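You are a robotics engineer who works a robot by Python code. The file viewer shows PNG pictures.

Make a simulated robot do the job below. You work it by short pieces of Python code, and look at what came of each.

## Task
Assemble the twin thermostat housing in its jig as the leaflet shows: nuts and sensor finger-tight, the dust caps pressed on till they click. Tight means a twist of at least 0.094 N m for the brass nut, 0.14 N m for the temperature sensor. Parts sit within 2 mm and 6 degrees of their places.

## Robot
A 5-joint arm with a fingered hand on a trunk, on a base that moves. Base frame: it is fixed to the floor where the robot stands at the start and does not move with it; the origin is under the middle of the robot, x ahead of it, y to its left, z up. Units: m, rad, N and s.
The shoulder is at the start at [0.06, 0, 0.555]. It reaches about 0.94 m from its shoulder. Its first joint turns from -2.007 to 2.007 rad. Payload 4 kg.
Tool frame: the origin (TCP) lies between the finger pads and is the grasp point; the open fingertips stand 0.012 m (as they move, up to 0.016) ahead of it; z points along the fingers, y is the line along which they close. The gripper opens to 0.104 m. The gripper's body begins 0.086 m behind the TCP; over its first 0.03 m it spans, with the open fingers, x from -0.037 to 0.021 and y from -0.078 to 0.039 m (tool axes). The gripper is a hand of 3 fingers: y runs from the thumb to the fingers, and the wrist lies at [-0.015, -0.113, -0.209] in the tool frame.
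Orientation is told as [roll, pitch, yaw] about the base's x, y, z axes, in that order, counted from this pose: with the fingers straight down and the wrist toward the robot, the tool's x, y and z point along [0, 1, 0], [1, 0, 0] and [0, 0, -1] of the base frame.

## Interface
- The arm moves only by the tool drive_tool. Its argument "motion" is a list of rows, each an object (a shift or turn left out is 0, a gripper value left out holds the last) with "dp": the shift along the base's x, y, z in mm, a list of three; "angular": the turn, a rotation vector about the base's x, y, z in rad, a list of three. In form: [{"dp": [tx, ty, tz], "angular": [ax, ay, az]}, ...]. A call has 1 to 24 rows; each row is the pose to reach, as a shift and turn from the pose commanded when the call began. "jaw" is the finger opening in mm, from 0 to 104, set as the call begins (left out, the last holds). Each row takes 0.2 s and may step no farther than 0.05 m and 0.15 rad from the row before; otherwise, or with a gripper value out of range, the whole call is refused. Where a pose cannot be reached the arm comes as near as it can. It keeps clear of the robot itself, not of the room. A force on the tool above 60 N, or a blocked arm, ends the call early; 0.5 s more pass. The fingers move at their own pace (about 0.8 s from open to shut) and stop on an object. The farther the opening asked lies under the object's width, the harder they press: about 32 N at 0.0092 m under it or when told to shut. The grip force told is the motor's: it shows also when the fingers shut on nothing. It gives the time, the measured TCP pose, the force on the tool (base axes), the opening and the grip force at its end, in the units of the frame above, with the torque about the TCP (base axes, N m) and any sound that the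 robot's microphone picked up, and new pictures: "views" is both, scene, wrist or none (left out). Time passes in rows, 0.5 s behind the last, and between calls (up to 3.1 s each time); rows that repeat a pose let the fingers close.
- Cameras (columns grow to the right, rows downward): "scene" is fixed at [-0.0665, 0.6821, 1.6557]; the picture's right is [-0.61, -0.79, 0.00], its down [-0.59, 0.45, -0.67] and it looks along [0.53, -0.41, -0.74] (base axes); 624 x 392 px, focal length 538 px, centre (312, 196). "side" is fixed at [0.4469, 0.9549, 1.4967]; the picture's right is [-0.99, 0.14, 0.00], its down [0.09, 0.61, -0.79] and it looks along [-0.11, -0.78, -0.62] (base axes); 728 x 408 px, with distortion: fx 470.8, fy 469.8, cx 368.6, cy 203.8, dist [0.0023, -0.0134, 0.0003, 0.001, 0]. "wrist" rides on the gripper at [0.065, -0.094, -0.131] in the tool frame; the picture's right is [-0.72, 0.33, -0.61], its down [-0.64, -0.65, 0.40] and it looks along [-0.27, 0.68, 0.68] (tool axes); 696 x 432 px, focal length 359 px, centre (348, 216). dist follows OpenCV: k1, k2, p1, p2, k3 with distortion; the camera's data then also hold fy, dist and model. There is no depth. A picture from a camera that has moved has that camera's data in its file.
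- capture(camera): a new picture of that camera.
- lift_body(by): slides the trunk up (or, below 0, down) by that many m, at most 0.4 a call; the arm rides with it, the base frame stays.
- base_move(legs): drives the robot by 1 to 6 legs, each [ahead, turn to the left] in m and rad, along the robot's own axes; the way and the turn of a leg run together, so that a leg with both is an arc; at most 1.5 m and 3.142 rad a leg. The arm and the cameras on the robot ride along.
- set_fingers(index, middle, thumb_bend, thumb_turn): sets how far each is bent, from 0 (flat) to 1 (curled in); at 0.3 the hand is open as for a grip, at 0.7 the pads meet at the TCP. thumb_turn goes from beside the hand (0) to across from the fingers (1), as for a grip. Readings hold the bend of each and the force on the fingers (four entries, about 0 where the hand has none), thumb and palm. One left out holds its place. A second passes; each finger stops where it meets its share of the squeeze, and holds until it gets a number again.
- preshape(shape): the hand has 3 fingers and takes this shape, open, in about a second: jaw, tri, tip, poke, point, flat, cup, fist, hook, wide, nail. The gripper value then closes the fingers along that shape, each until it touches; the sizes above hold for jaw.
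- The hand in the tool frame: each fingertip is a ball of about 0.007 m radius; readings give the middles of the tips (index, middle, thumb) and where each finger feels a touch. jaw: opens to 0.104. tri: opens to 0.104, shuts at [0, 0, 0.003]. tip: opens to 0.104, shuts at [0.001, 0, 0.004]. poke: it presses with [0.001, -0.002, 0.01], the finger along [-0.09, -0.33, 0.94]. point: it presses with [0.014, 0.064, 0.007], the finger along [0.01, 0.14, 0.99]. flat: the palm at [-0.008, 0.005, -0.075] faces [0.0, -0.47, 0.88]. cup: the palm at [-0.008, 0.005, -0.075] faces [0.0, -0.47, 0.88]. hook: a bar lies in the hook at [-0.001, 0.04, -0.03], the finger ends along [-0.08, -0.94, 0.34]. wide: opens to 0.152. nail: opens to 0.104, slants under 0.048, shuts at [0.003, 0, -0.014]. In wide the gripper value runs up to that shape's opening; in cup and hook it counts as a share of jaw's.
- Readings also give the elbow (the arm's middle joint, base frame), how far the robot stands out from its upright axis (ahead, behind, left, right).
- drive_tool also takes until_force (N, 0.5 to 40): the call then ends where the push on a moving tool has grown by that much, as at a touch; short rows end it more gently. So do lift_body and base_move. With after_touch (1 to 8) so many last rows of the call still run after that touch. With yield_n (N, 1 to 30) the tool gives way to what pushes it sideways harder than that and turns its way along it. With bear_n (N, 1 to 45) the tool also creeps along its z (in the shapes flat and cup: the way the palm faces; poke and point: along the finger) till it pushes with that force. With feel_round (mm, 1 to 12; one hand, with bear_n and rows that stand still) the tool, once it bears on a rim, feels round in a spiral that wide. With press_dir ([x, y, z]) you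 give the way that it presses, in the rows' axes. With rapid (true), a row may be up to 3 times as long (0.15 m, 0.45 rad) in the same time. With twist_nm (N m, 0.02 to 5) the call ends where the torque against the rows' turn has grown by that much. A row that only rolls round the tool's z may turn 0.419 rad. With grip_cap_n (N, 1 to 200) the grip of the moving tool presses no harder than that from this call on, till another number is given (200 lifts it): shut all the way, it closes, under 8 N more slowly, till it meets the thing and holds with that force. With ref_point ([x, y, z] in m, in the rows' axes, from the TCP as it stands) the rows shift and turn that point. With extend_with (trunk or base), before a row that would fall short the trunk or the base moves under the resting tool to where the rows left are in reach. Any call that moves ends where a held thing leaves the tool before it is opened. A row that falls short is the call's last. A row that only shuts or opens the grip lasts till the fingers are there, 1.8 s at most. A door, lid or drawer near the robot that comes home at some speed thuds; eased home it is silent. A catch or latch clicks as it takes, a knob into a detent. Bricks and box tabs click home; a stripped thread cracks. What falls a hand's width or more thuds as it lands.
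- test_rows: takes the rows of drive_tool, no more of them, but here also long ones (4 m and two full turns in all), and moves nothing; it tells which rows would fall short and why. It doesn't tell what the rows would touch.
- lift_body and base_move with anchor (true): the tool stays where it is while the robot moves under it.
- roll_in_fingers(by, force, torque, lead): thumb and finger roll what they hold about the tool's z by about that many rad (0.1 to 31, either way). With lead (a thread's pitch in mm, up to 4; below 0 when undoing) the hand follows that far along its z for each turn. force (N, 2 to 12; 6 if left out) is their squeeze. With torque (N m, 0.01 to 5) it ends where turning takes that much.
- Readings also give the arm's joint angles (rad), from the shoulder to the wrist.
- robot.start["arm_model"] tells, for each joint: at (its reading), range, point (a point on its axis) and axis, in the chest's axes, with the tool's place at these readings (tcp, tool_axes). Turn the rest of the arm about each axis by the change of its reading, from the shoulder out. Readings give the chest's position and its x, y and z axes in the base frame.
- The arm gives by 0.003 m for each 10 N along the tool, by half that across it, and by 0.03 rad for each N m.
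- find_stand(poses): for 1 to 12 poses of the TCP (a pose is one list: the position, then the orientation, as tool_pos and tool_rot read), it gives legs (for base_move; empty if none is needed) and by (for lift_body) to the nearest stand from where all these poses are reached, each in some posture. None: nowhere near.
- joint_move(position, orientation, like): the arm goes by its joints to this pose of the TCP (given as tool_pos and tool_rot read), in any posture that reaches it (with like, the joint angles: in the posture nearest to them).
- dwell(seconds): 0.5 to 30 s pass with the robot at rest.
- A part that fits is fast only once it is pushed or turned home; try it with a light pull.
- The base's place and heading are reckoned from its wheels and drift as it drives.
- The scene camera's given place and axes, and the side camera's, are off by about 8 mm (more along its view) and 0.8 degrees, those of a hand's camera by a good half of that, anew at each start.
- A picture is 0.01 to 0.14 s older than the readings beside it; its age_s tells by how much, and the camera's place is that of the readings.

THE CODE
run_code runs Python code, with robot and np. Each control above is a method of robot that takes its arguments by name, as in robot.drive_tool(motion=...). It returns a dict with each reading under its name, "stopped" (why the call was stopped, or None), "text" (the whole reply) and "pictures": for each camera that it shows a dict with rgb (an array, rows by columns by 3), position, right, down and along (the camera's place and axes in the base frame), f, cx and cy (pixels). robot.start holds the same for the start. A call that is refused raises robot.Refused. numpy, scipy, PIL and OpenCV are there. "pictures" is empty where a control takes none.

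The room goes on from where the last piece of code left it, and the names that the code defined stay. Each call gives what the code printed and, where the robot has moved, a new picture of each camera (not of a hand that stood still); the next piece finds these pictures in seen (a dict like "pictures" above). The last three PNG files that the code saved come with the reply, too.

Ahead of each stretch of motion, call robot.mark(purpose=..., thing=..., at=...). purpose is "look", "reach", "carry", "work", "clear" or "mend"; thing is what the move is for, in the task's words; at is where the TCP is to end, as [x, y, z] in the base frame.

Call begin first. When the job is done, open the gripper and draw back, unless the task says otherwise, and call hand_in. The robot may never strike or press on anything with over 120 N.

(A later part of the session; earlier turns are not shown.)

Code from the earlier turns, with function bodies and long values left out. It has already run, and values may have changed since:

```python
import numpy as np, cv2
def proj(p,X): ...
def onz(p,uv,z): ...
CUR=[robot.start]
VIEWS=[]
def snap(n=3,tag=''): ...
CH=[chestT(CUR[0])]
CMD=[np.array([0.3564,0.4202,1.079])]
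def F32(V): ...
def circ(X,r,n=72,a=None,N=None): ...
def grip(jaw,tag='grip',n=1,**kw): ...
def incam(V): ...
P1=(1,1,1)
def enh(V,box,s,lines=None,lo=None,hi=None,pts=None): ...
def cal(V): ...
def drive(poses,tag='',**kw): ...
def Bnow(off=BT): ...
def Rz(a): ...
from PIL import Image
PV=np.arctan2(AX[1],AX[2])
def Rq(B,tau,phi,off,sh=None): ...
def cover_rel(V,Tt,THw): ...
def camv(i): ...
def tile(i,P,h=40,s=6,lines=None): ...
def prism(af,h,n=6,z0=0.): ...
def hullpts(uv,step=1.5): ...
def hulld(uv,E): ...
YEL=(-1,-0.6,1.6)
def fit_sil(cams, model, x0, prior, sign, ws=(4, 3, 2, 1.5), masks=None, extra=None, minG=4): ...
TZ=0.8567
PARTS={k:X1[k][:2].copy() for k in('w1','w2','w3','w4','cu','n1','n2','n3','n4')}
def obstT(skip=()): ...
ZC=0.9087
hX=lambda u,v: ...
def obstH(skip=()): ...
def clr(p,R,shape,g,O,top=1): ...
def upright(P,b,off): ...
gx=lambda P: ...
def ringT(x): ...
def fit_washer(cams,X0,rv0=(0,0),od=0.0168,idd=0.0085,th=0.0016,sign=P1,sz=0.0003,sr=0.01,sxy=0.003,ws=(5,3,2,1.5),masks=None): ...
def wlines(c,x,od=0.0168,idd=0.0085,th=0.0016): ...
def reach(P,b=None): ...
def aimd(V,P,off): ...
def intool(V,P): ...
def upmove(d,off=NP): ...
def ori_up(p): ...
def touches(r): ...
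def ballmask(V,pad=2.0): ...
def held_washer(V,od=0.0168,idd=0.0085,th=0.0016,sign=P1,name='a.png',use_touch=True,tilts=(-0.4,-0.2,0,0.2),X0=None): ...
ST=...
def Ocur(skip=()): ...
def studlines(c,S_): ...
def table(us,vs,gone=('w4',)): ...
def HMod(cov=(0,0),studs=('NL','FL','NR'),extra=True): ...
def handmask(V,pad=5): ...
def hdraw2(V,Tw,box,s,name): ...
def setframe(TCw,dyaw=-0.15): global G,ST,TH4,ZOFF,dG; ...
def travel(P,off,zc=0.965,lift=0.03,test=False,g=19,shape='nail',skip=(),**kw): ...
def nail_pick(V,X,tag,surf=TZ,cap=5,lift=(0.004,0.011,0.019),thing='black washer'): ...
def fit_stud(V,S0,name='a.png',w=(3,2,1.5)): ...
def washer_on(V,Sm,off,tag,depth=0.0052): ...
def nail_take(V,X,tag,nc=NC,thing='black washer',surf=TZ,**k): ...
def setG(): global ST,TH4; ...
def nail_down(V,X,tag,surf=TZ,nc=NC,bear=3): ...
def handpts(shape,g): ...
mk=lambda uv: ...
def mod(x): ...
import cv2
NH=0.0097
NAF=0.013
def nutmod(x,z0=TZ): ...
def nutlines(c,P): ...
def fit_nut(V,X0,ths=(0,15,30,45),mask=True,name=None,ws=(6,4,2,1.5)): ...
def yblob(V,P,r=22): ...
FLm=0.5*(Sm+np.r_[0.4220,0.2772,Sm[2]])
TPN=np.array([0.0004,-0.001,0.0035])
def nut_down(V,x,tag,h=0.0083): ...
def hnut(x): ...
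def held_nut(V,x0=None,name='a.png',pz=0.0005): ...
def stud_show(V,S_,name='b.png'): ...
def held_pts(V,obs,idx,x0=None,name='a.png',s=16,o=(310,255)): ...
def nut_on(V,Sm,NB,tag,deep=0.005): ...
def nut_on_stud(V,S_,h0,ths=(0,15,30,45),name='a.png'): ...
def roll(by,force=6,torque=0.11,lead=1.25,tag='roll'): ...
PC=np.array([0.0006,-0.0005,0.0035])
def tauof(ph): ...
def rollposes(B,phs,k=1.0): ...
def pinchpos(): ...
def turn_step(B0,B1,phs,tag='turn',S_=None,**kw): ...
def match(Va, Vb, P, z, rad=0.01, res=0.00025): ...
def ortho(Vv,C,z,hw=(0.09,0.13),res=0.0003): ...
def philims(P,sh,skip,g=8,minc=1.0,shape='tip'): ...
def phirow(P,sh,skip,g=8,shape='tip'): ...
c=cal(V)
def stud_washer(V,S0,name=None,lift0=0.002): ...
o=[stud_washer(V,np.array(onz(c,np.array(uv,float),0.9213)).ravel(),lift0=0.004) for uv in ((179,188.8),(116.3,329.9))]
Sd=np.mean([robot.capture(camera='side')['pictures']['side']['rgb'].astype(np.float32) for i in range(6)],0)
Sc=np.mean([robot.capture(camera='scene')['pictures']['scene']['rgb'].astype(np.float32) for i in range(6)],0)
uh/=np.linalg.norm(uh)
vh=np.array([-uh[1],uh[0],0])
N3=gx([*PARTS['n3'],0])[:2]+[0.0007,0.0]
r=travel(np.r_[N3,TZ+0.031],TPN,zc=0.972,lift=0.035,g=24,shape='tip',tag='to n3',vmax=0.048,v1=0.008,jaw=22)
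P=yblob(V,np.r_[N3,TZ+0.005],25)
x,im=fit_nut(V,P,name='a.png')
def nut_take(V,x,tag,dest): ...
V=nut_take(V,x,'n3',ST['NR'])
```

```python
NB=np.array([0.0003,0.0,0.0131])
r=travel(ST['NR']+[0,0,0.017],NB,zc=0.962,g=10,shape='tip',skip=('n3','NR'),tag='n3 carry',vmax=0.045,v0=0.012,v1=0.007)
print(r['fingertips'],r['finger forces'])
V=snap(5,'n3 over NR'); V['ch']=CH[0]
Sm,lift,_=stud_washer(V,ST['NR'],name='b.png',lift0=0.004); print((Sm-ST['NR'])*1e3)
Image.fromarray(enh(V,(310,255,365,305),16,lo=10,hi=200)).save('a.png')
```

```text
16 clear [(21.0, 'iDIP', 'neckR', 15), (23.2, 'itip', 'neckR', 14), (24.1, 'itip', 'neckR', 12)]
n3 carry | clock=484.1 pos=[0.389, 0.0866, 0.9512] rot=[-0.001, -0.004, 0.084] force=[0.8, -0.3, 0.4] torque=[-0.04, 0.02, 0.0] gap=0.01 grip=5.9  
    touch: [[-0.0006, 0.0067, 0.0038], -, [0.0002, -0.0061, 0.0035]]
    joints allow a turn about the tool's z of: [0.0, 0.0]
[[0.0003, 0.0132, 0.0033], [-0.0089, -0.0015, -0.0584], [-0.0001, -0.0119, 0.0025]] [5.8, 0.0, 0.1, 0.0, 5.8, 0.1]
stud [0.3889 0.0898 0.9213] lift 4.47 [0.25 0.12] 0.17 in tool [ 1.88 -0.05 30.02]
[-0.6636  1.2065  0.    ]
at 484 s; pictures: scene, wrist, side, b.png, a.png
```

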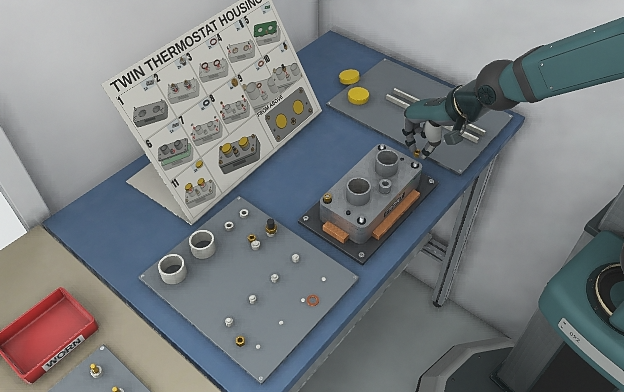

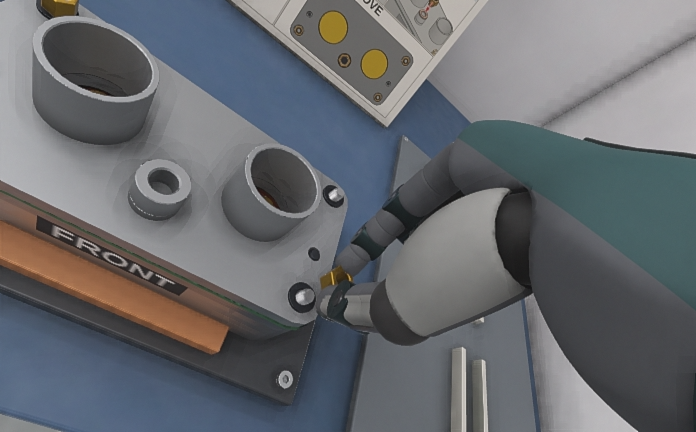

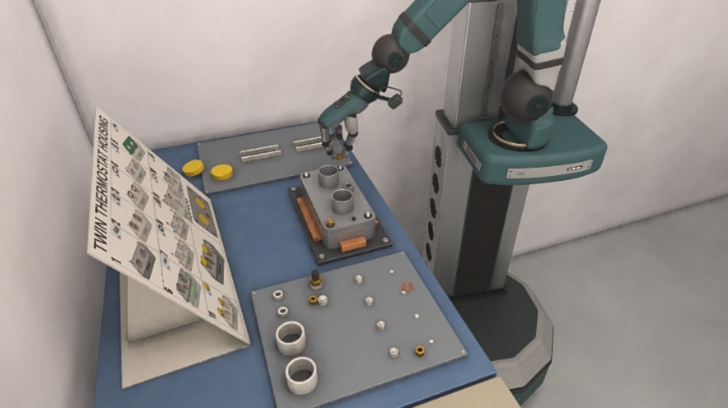

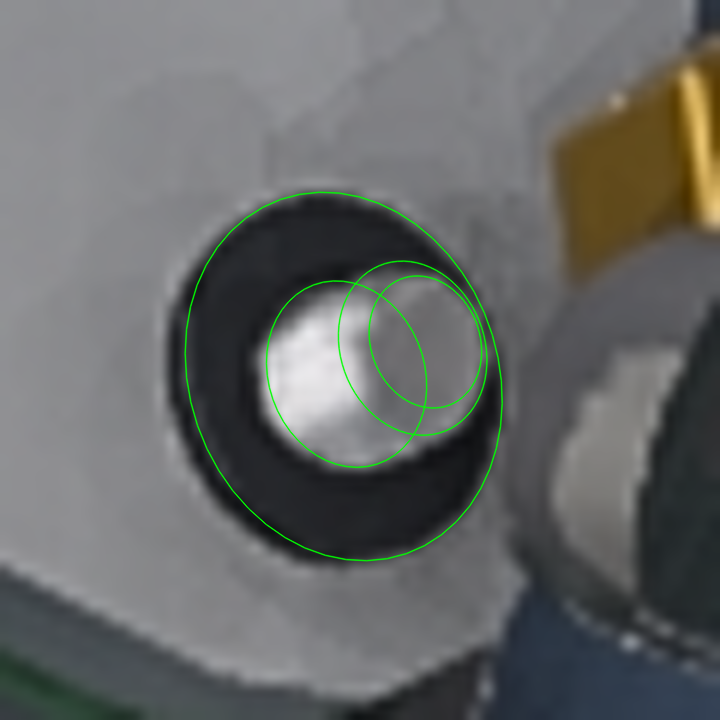

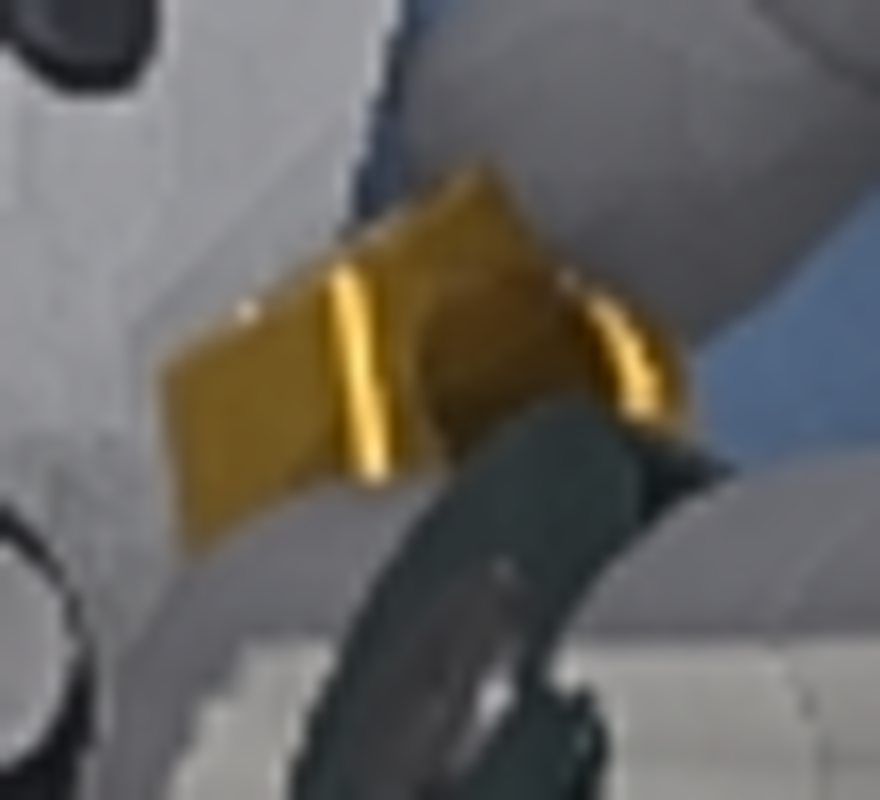

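```python
xh,NB=held_pts(V,[[332,260],[490,158],[378,502],[152,368],[196,603]],[4,5,3,10,9],x0=np.array([0.0003,0.0004,0.0033,0,0,np.radians(84)]),name='b.png')
Sm=Sm+[-0.0002,0.0,0]; ST['NR']=Sm
V=nut_on(V,Sm,NB,'n3',deep=0.0062); c=cal(V)
Image.fromarray(enh(V,(295,255,365,320),14,lo=10,hi=200,lines=studlines(c,Sm)[:2]+wlines(c,np.r_[Sm[:2],ZC+0.005,0,0],0.0168,0.0085,0.0016))).save('a.png')
```

```text
[0.58 1.42 3.14] [ 2.  -1.9 84.7] [ 0.5 -0.  -0.4 -0.3 -0.2  0.2  0.5  0.1 -0.6  0.3  0.1  1.  -0.3  0.2 -0.2  0. ] bottom [ 0.25  1.08 12.83]
shift [ -1.4    1.53 -17.2 ]
n3 on stud | clock=486.4 pos=[0.3879, 0.0899, 0.9324] rot=[0.004, -0.005, 0.089] force=[0.4, 0.1, 1.7] torque=[0.02, -0.02, 0.0] gap=0.0107 grip=5.6 STOP: stopped in row 8: the force on the tool changed by as much as was asked; the commanded pose now lies on the row's line, as far along as the tool got
    touch: [[0.0003, 0.0069, 0.0026], -, [-0.0001, -0.0069, 0.0031]]
    joints allow a turn about the tool's z of: [0.0, 0.0]
    stopped in row 8: the force on the tool changed by as much as was asked; the commanded pose now lies on the row's line, as far along as the tool got
[[0.0016, 0.0105, 0.0022], [-0.0089, -0.0015, -0.0584], [-0.0001, -0.0119, 0.0025]] [6.2, 0.1, 0.0, 0.1, 6.1, 0.0]
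stud top in tool [-0.54  0.82 11.23]
at 487 s; pictures: scene, wrist, side, b.png, a.png
```

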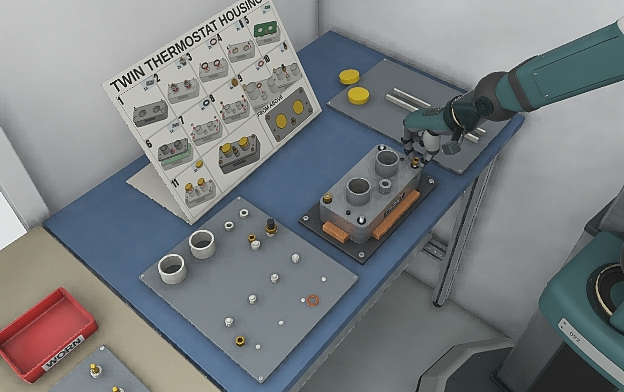

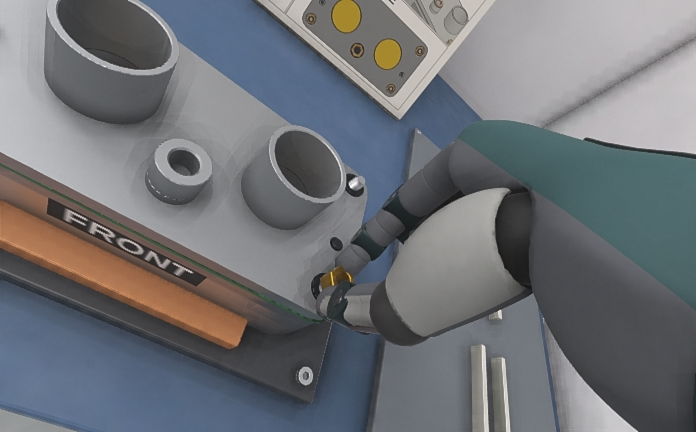

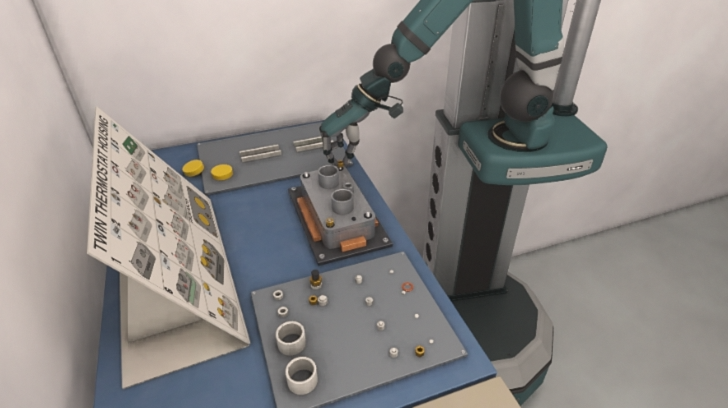

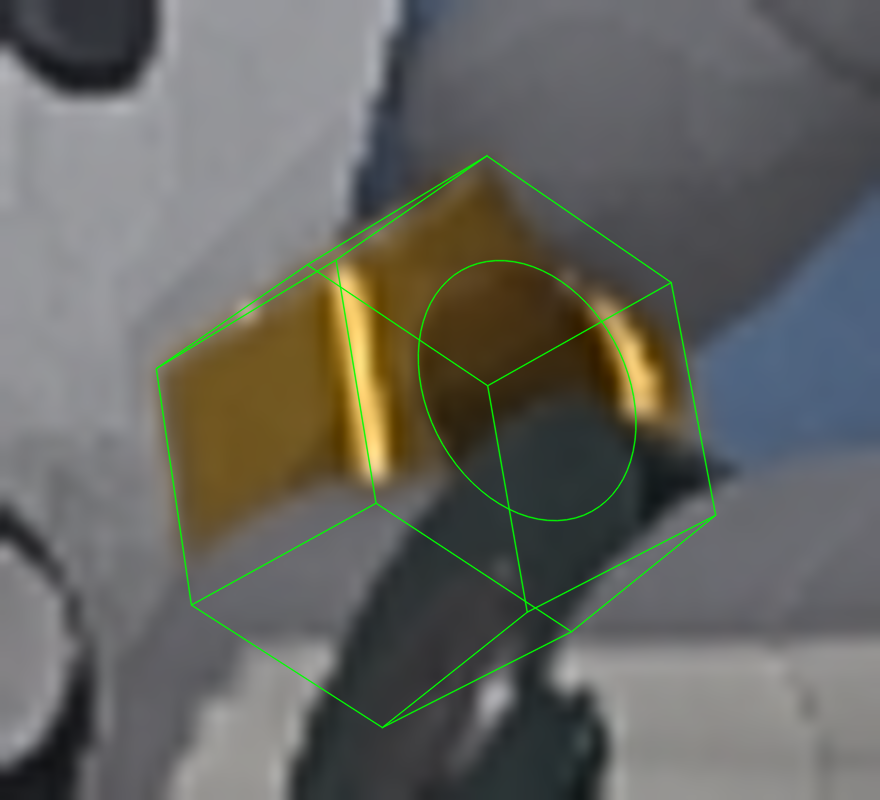

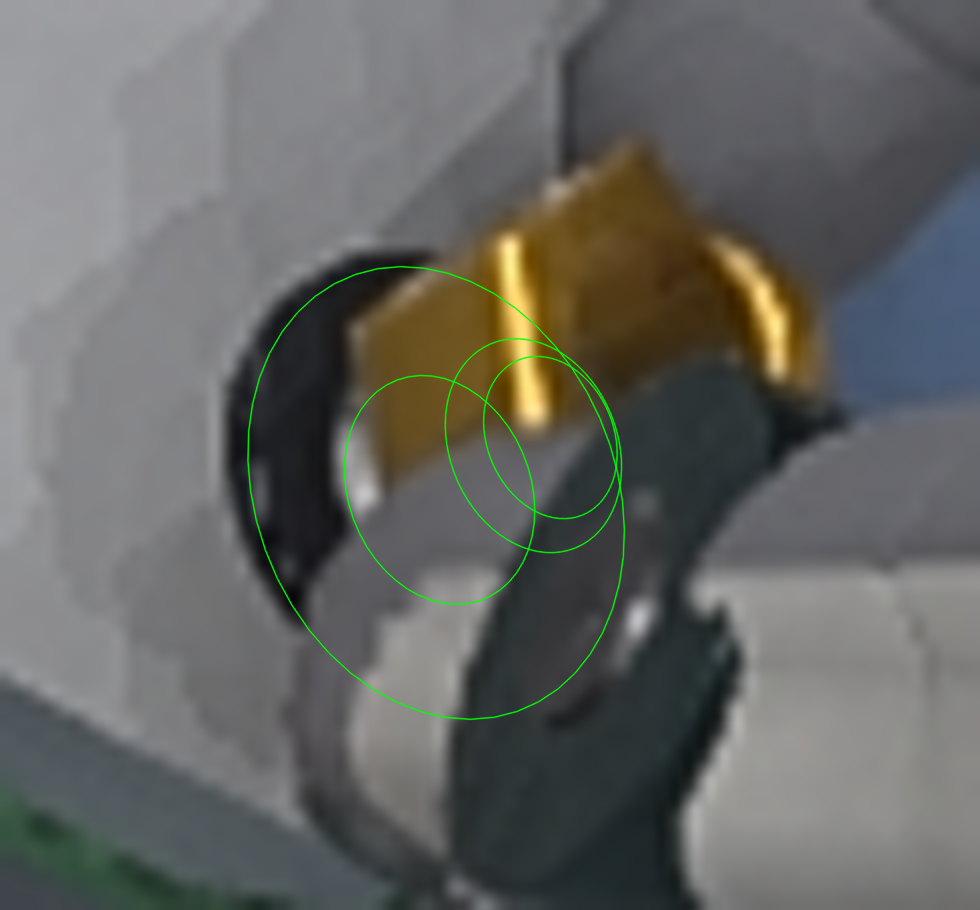

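```python
B0=Bnow(NB); print(B0,CMD[0]); ex=CMD[1][:,0].copy(); ey=CMD[1][:,1].copy()
r=drive([Rq(B0-0.0006*ex-0.0002*ey+[0,0,-z],PV,0,NB) for z in (0.0003,0.0012,0.0022,0.0032,0.0042,0.0052)],'n3 deeper',until_force=3); print(r['fingertips'],r['finger forces'])
V=snap(4,'n3 deeper'); V['ch']=CH[0]; c=cal(V); print('stud top in tool',intool(V,Sm))
Image.fromarray(enh(V,(295,255,365,320),14,lo=10,hi=200,lines=studlines(c,Sm)[:2]+wlines(c,np.r_[Sm[:2],ZC+0.005,0,0],0.0168,0.0085,0.0016))).save('a.png')
```

```text
[0.3891 0.0901 0.9187] [0.3881 0.0897 0.9315]
n3 deeper | clock=488.3 pos=[0.3887, 0.0899, 0.9284] rot=[0.004, -0.004, 0.088] force=[1.9, -1.8, -0.5] torque=[0.0, 0.0, 0.02] gap=0.0101 grip=6.2 STOP: stopped in row 6: the force on the tool changed by as much as was asked; the commanded pose now lies on the row's line, as far along as the tool got
    touch: [[0.0003, 0.0084, 0.0036], -, [0.0, -0.0055, 0.0036]]
    joints allow a turn about the tool's z of: [0.0, 0.0]
    stopped in row 6: the force on the tool changed by as much as was asked; the commanded pose now lies on the row's line, as far along as the tool got
[[0.0008, 0.0118, 0.0038], [-0.0089, -0.0015, -0.0584], [-0.0002, -0.011, 0.0035]] [6.3, 0.0, 0.0, 0.1, 5.1, 0.1]
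stud top in tool [0.23 0.58 7.47]
at 489 s; pictures: scene, wrist, side, a.png
```

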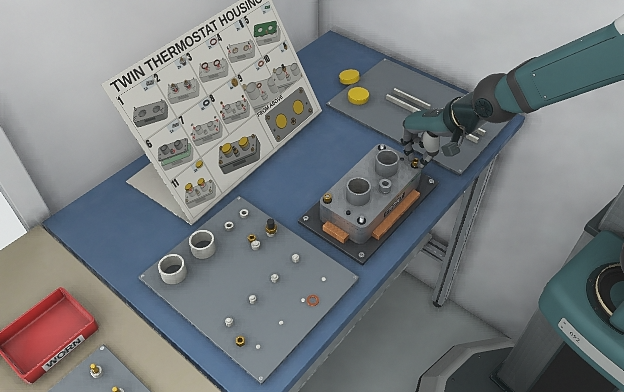

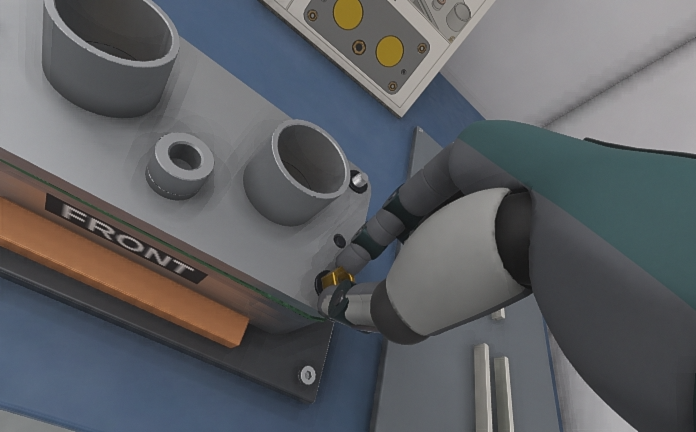

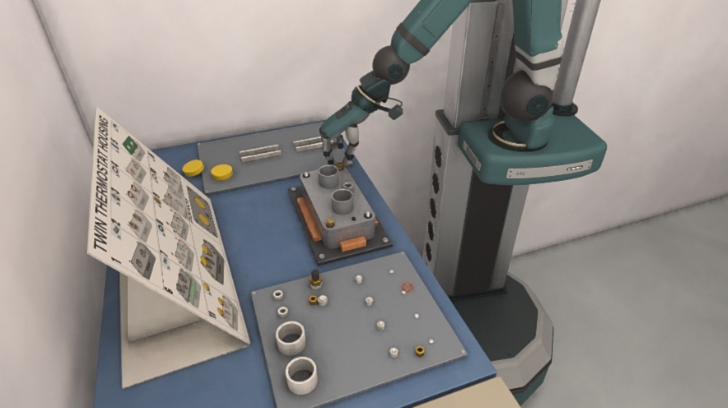

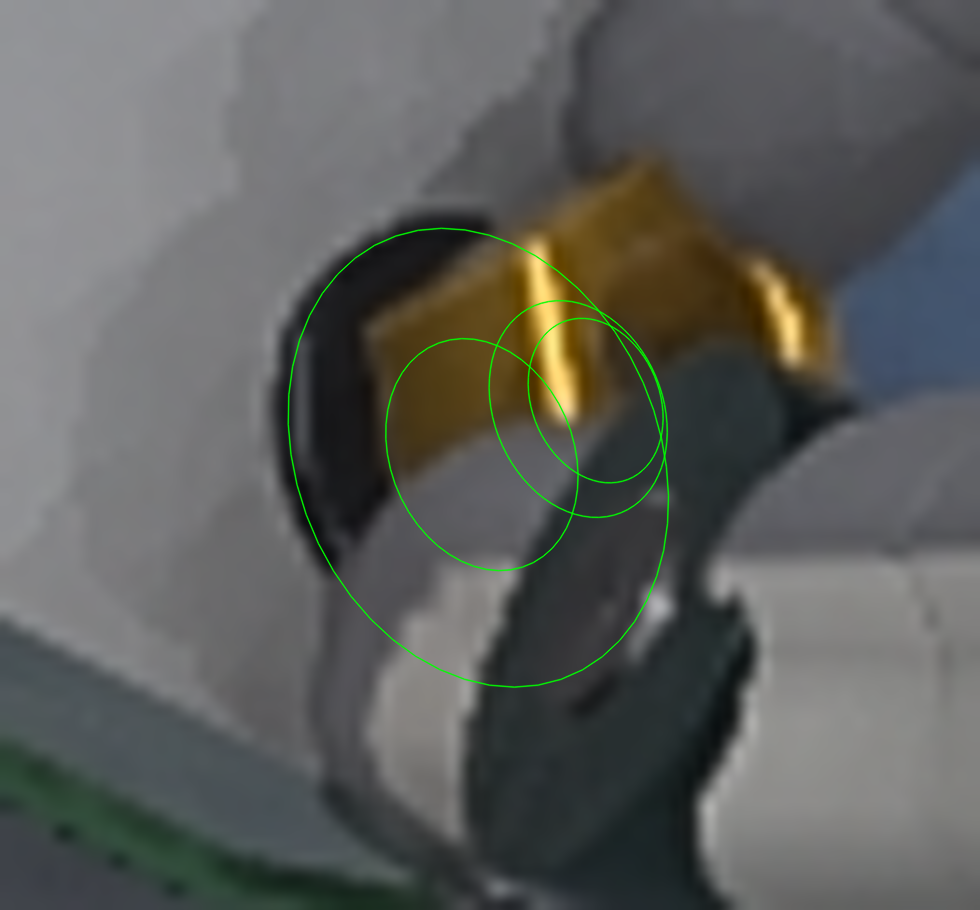

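```python
B0=Bnow(NB)
r=drive([Rq(B0+[0.0004,-0.0004,-z],PV,0,NB) for z in (0.0008,0.0016)],'n3 seat'); print(r['fingertips'],r['finger forces'])
robot.mark(purpose='work',thing='brass nut',at=[float(v) for v in np.array(CUR[0]['tool_pos'])-[0,0,0.005]])
r=roll(9.4,force=8,lead=1.7)
V=snap(4,'n3 rolled'); V['ch']=CH[0]; print('stud top in tool',intool(V,Sm)); x=nut_on_stud(V,Sm,0.005)
_,lf,_=stud_washer(V,ST['FR'],name='b.png',lift0=0.003)
```

```text
n3 seat | clock=493.0 pos=[0.388, 0.0888, 0.9282] rot=[0.002, -0.005, 0.088] force=[-0.6, -2.1, 2.8] torque=[0.03, -0.02, -0.02] gap=0.0103 grip=6.4  
    touch: [[0.0007, 0.0072, 0.0035], -, [0.0008, -0.0056, 0.0033]]
    joints allow a turn about the tool's z of: [0.0, 0.0]
[[0.0008, 0.0118, 0.0038], [-0.0089, -0.0015, -0.0584], [0.0005, -0.0117, 0.002]] [5.3, 0.1, 0.1, 0.0, 6.4, 0.1]
roll | clock=519.4 pos=[0.3886, 0.0896, 0.9253] rot=[0.002, -0.004, 0.088] force=[0.2, 0.1, 0.4] torque=[0.02, 0.0, 0.0] gap=0.0174 grip=0.0  
    fingers rolled: 9.477
    strokes: 13
[[0.0051, 0.0153, 0.004], [-0.0089, -0.002, -0.0523], [-0.0037, -0.0144, 0.0034]] [0.0, 0.0, 0.0, 0.1, 0.1, 0.0]
stud top in tool [ 0.95 -0.21  4.  ]
nut bottom over cover 4.18 spin 10.0 dxy [0.03 0.06] 0.12 8 top in tool [ 1.01 -0.17  2.72] [(np.float64(0.14), np.float64(4.6)), (np.float64(0.12), np.float64(4.2)), (np.float64(0.25), np.float64(6.6)), (np.float64(0.26), np.float64(6.6))]
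stud [0.4651 0.1087 0.9213] lift 3.36 [0.08 0.24] 0.2 in tool [13.15 77.5   4.41]
at 520 s; pictures: scene, wrist, side, a.png, b.png
```

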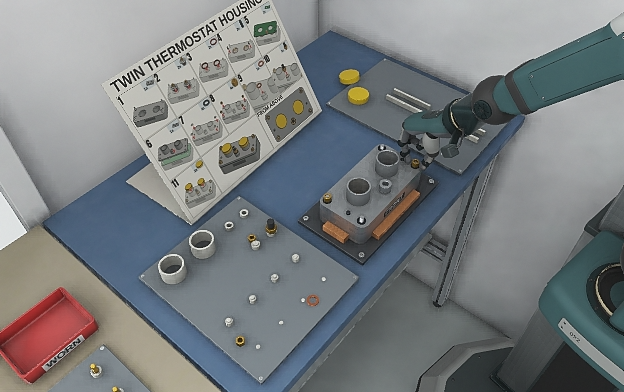

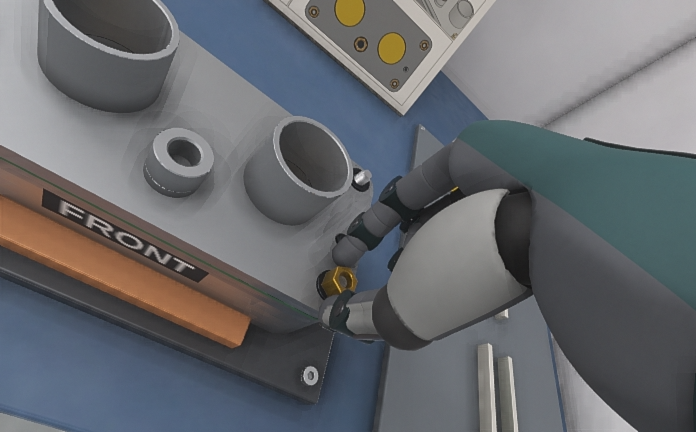

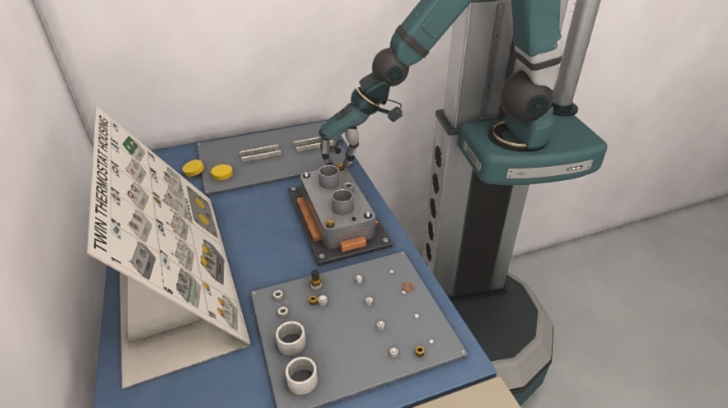

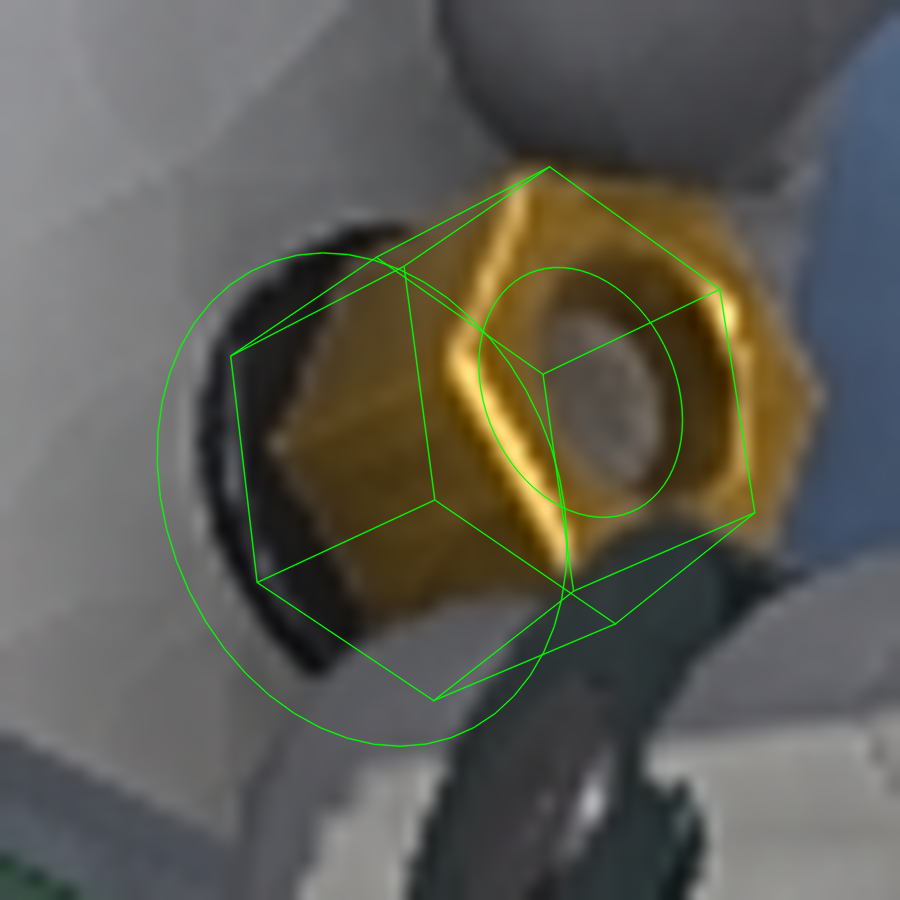

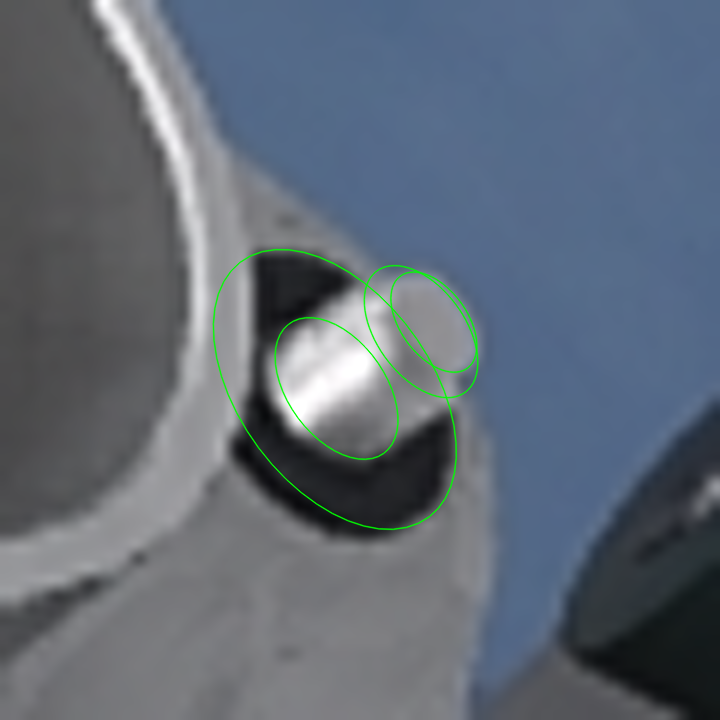

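```python
def nut_grid(V,S_,hs=np.arange(0,0.0095,0.00025),name='a.png',af=NAF,hh=NH,zb=ZC,dxy=(0,),ret=False):
    c=cal(V); uv0=proj(c,np.r_[S_[:2],zb+0.007])[0].astype(int); s=4; x0,y0=uv0-32
    f=cv2.resize(F32(V)[y0:y0+64,x0:x0+64],None,fx=s,fy=s,interpolation=cv2.INTER_CUBIC)
    yl=((f[...,0]+0.6*f[...,1])/1.6-f[...,2])/(f.mean(2)+15); Y=np.clip((yl-0.12)/0.25,0,1)
    g=np.mgrid[0:64*s,0:64*s]; uvg=np.c_[g[1].ravel(),g[0].ravel()]/s+[x0,y0]
    vis=handmask(V,1)(uvg).reshape(64*s,64*s)|(Y>0.5)
    best=[]
    for dx in dxy:
      for dy in dxy:
        for h in hs:
            for t in range(0,60,3):
                P=np.r_[S_[0]+dx,S_[1]+dy,zb+h]+prism(af,hh)@Rz(np.radians(t)).T; m=np.zeros((64*s,64*s),np.uint8)
                cv2.fillConvexPoly(m,cv2.convexHull(np.int32((proj(c,P)-[x0,y0])*s*16-8)),1,shift=4)
                cv2.fillConvexPoly(m,cv2.convexHull(np.int32((proj(c,circ(np.r_[S_[0]+dx,S_[1]+dy,zb+h+hh],0.0046))-[x0,y0])*s*16-8)),2,shift=4)
                best.append((float((((m==1)*(1-2*Y)-(m==2)*0.0)*vis).sum()+((m==2)*(-Y)).sum()),h,t,dx,dy))
    _,h,t,dx,dy=min(best); x=np.array([S_[0]+dx,S_[1]+dy,np.radians(t),h]); P=np.r_[x[:2],zb+h]+prism(af,hh)@Rz(x[2]).T
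    print('nut bottom',round(h*1e3,2),'spin',t,'dxy',dx,dy,'top in tool',intool(V,np.r_[x[:2],zb+h+hh]))
    if name: Image.fromarray(enh(V,(x0+2,y0+2,x0+62,y0+62),14,lo=10,hi=200,lines=nutlines(c,P)+[proj(c,circ(np.r_[x[:2],zb+h+hh],0.0041)),proj(c,circ(np.r_[x[:2],0.9213],0.00295))])).save(name)
    return x
x=nut_grid(V,Sm)
for i in (159,160,161): nut_grid(VIEWS[i],FLm,name=None)
```

```text
nut bottom 7.25 spin 21 dxy 0 0 top in tool [ 0.96 -0.19 -0.35]
nut bottom 7.0 spin 42 dxy 0 0 top in tool [-0.02 -0.29  2.33]
nut bottom 4.25 spin 36 dxy 0 0 top in tool [-0.39 -0.62  1.75]
nut bottom 2.5 spin 0 dxy 0 0 top in tool [-0.24 -0.13  0.82]
at 520 s; pictures: a.png
```

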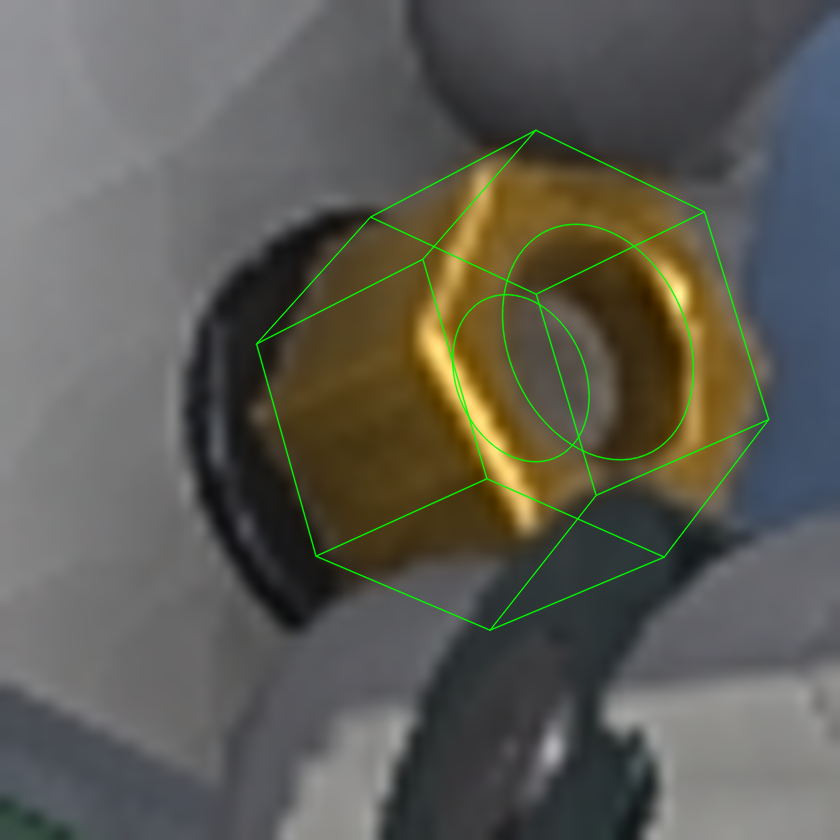

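```python
def nut_edges(V,S_,h0,t0,name='a.png',ws=(2.5,2,1.5,1.2),use_stud=True):
    c=cal(V); hm=handmask(V,1); ft=np.array(V['r']['fingertips']); ui=proj(incam(V),ft[0])[0]
    m0=lambda uv:hm(uv)&(np.linalg.norm(uv-ui,axis=1)>14.5)
    mod=lambda x:np.r_[x[:2],ZC+x[3]]+prism(NAF,NH)@Rz(x[2]).T
    ex_=lambda x:[(np.r_[x[:2],ZC+x[3]+NH],np.eye(3),0.0041,(1,0.7,0))]
    x,mad,E=fit_sil([c],mod,[S_[0],S_[1],np.radians(t0),h0],[0.001,0.001,0.2,0.0002],YEL,ws=ws,masks=[m0],extra=ex_)
    return x
def showfit(V,x,name='a.png',s=14):
    c=cal(V); uv=proj(c,np.r_[x[:2],ZC+x[3]+0.003])[0].astype(int); P=np.r_[x[:2],ZC+x[3]]+prism(NAF,NH)@Rz(x[2]).T
    im=enh(V,(uv[0]-26,uv[1]-24,uv[0]+26,uv[1]+24),s,lo=10,hi=200,lines=nutlines(c,P)[1:2]+[proj(c,circ(np.r_[x[:2],ZC+x[3]+NH],0.0041)),proj(c,circ(np.r_[x[:2],0.9213],0.00295)),proj(c,circ(np.r_[x[:2],ZC+x[3]-0.0016],0.0084))])
    if name: Image.fromarray(im).save(name)
    return im
ims=[]
c=cal(V); top=np.r_[Sm[:2],ZC+0.0072+NH]
for h in (0.005,0.006,0.007):
    S_=np.array(onz(c,proj(c,top)[0]+[0.2,0.3],ZC+h+NH)).ravel(); x=nut_edges(V,S_,h,38); print((x[:2]-Sm[:2])*1e3,np.degrees(x[2]),x[3]); ims.append(showfit(V,x,None,12))
Image.fromarray(np.hstack(ims)).save('a.png')
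```

```text
[ 1.4473 -1.2785] 36.83365527142502 0.004929473938547341
[ 0.6276 -0.9074] 36.42310670016832 0.005907573745034489
[-0.1537 -0.5446] 35.01772123529513 0.006872578171649633
at 520 s; pictures: a.png
```

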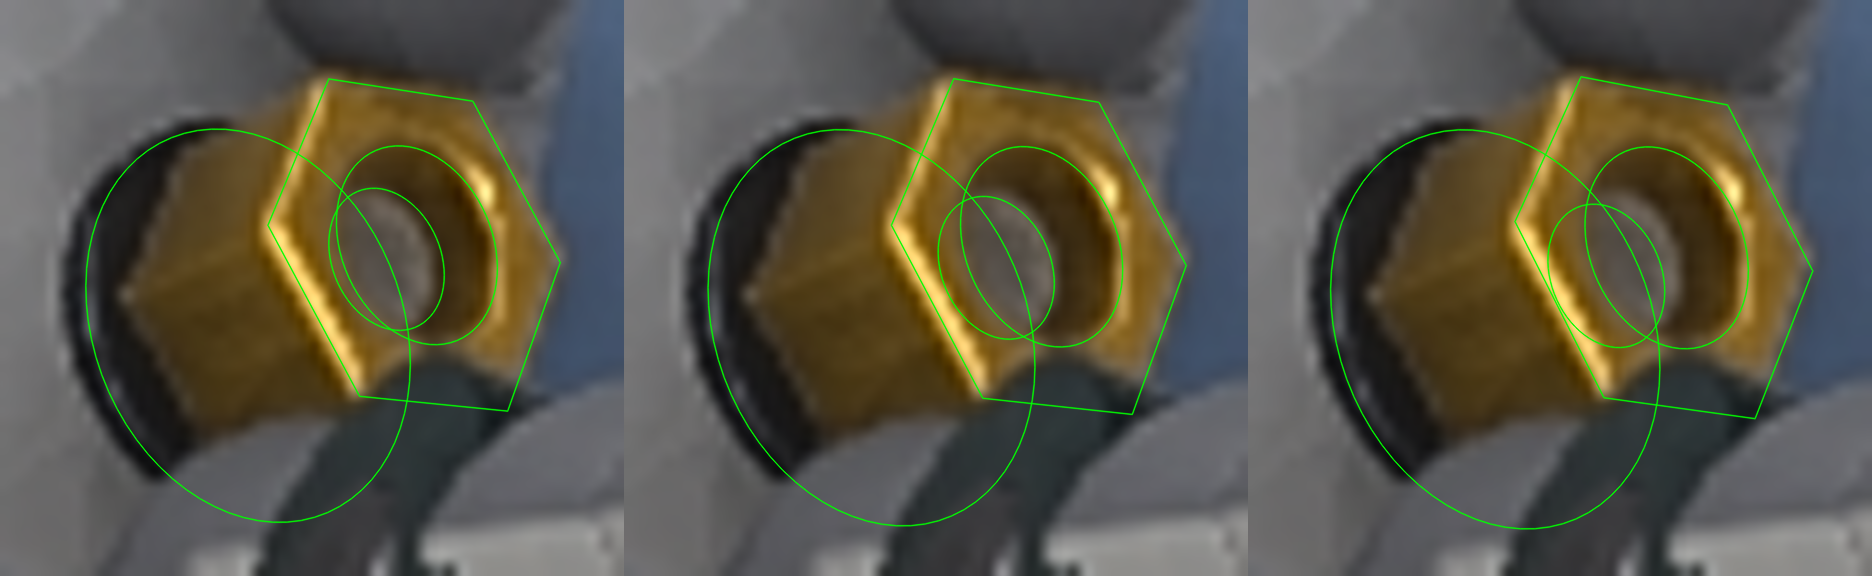

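```python
Sm=Sm+[0.0006,-0.0009,0]
r=drive([upmove([0,0,0.0012],PC)],'ease up')
r=roll(7.0,force=8,lead=1.2)
V=snap(4,'n3 rolled'); V['ch']=CH[0]; print('stud top in tool',intool(V,Sm)); x=nut_grid(V,Sm,name=None); 
ims=[]
for t in (x[2]*57.3,x[2]*57.3+15): x2=nut_edges(V,Sm,x[3],t); print((x2[:2]-Sm[:2])*1e3,np.degrees(x2[2]),x2[3]); ims.append(showfit(V,x2,None))
Image.fromarray(np.hstack(ims)).save('a.png')
_,lf,_=stud_washer(V,ST['FR'],name='b.png',lift0=0.003)
```

```text
ease up | clock=520.0 pos=[0.3891, 0.0893, 0.9267] rot=[0.002, -0.005, 0.088] force=[0.7, -0.3, -0.5] torque=[-0.03, 0.01, 0.04] gap=0.018 grip=0.0  
    joints allow a turn about the tool's z of: [0.0, 0.0]
roll | clock=542.6 pos=[0.3892, 0.0889, 0.9238] rot=[0.002, -0.004, 0.088] force=[-0.6, 0.4, -0.2] torque=[-0.03, 0.02, 0.01] gap=0.0174 grip=0.1  
    mean force: [-0.62, -0.16, 0.11]
    fingers rolled: 7.051
    strokes: 10
[[0.0068, 0.014, 0.0039], [-0.008, -0.002, -0.0511], [-0.007, -0.0137, 0.0028]] [0.0, 0.1, 0.0, 0.0, 0.0, 0.0]
stud top in tool [-0.05  0.41  3.5 ]
nut bottom 4.25 spin 36 dxy 0 0 top in tool [-0.05  0.41  2.15]
[-0.2302  0.0666] 35.57586929913462 0.00424800160566776
[-0.226   0.0674] 35.801749477673155 0.0042469034151886124
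stud [0.464  0.1089 0.9213] lift 2.49 [0.06 0.11] 0.27 in tool [13.38 76.59  3.83]
at 543 s; pictures: scene, wrist, side, a.png, b.png
```

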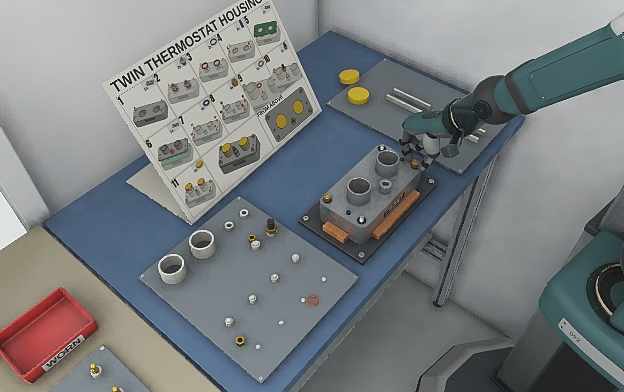

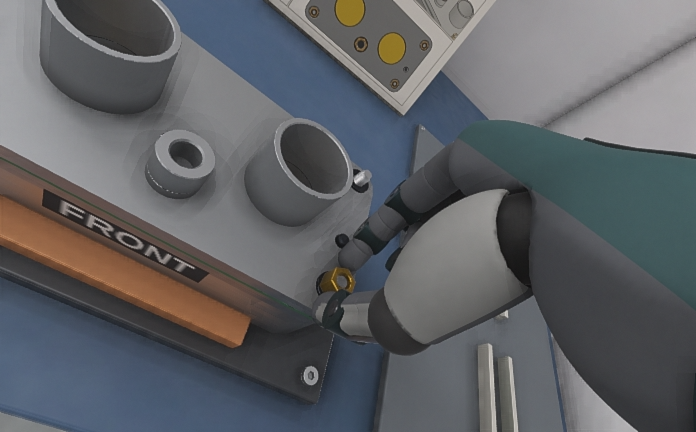

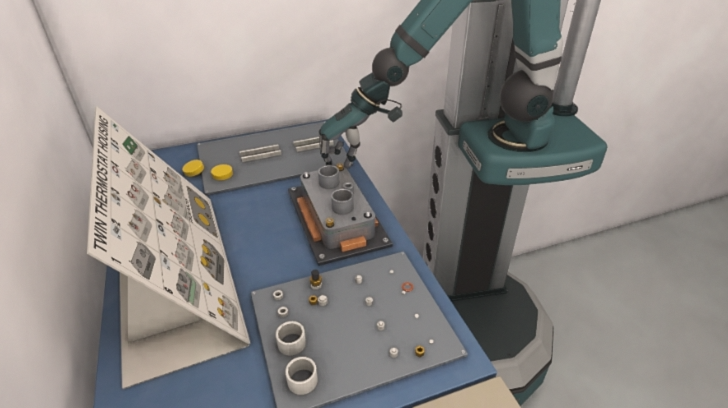

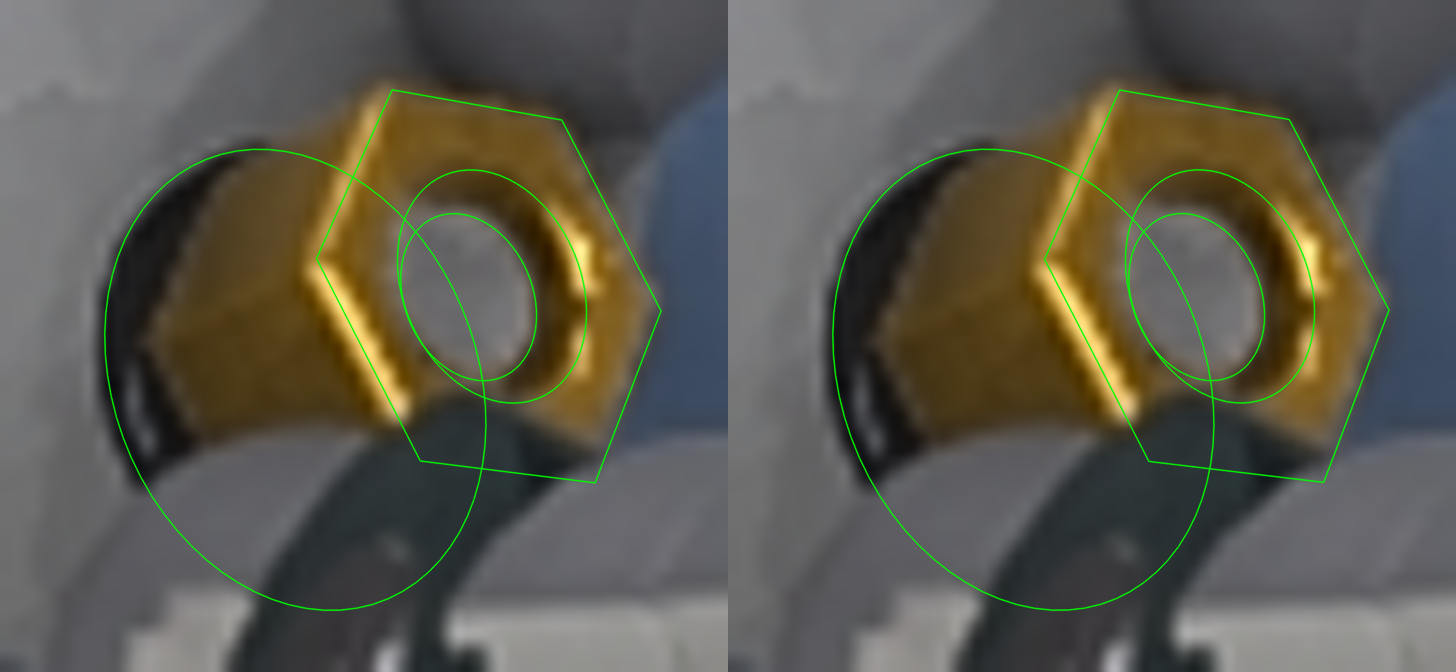

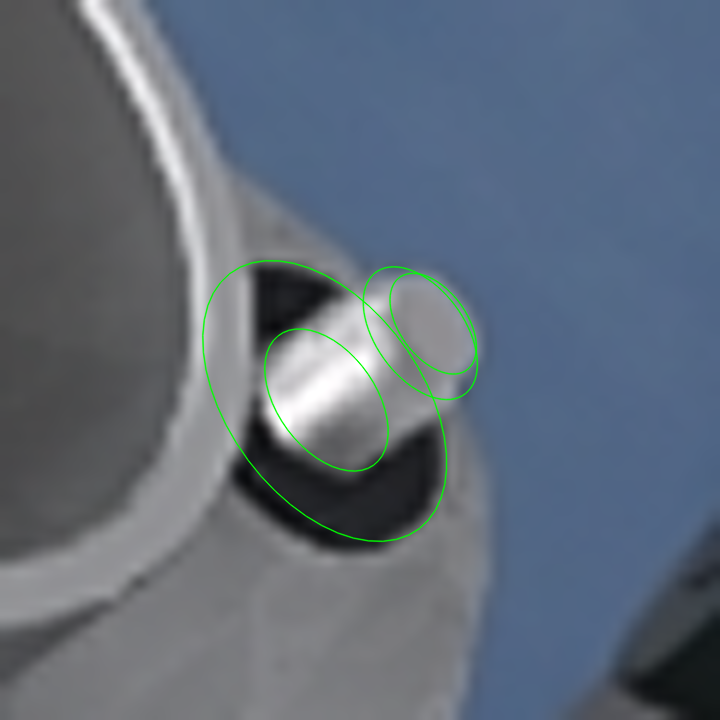

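```python
def nut_state(V,S_,name='a.png'):
    x=nut_grid(V,S_,name=None); out=[]
    for t in (x[2]*57.3,x[2]*57.3+20): x2=nut_edges(V,S_,x[3],t); print((x2[:2]-S_[:2])*1e3,(np.degrees(x2[2])%60).round(1),round(x2[3]*1e3,2)); out.append(x2)
    Image.fromarray(np.hstack([showfit(V,q,None) for q in out])).save(name); return out[0]
r=roll(11.0,force=10,lead=1.1)
V=snap(4,'n3 rolled'); V['ch']=CH[0]; print('stud top in tool',intool(V,Sm)); x=nut_state(V,Sm)
_,lf,_=stud_washer(V,ST['FR'],name='b.png',lift0=0.001)
```

```text
roll | clock=568.7 pos=[0.3902, 0.0893, 0.9244] rot=[0.002, -0.005, 0.088] force=[-0.1, 0.2, 3.2] torque=[0.02, -0.01, -0.04] gap=0.0074 grip=8.9 STOP: the wrist has no room to roll
    mean force: [0.29, -0.44, 4.11]
    touch: [[0.0008, 0.007, 0.0053], -, [0.0017, -0.008, 0.0036]]
    fingers rolled: 4.852
    strokes: 7
    stopped: the wrist has no room to roll
[[0.001, 0.0104, 0.0039], [-0.0095, -0.0018, -0.0591], [0.0, -0.0116, 0.0027]] [10.7, 0.1, 0.0, 0.0, 9.4, 0.0]
stud top in tool [-0.48 -0.57  1.84]
nut bottom 3.5 spin 15 dxy 0 0 top in tool [-0.48 -0.57  1.24]
[-0.1521  0.3278] 4.6 3.49
[-0.151   0.3333] 4.4 3.49
stud [0.4652 0.1092 0.9213] lift 1.15 [0.06 0.48] 0.18 in tool [13.12 76.8   2.29]
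at 569 s; pictures: scene, wrist, side, a.png, b.png
```

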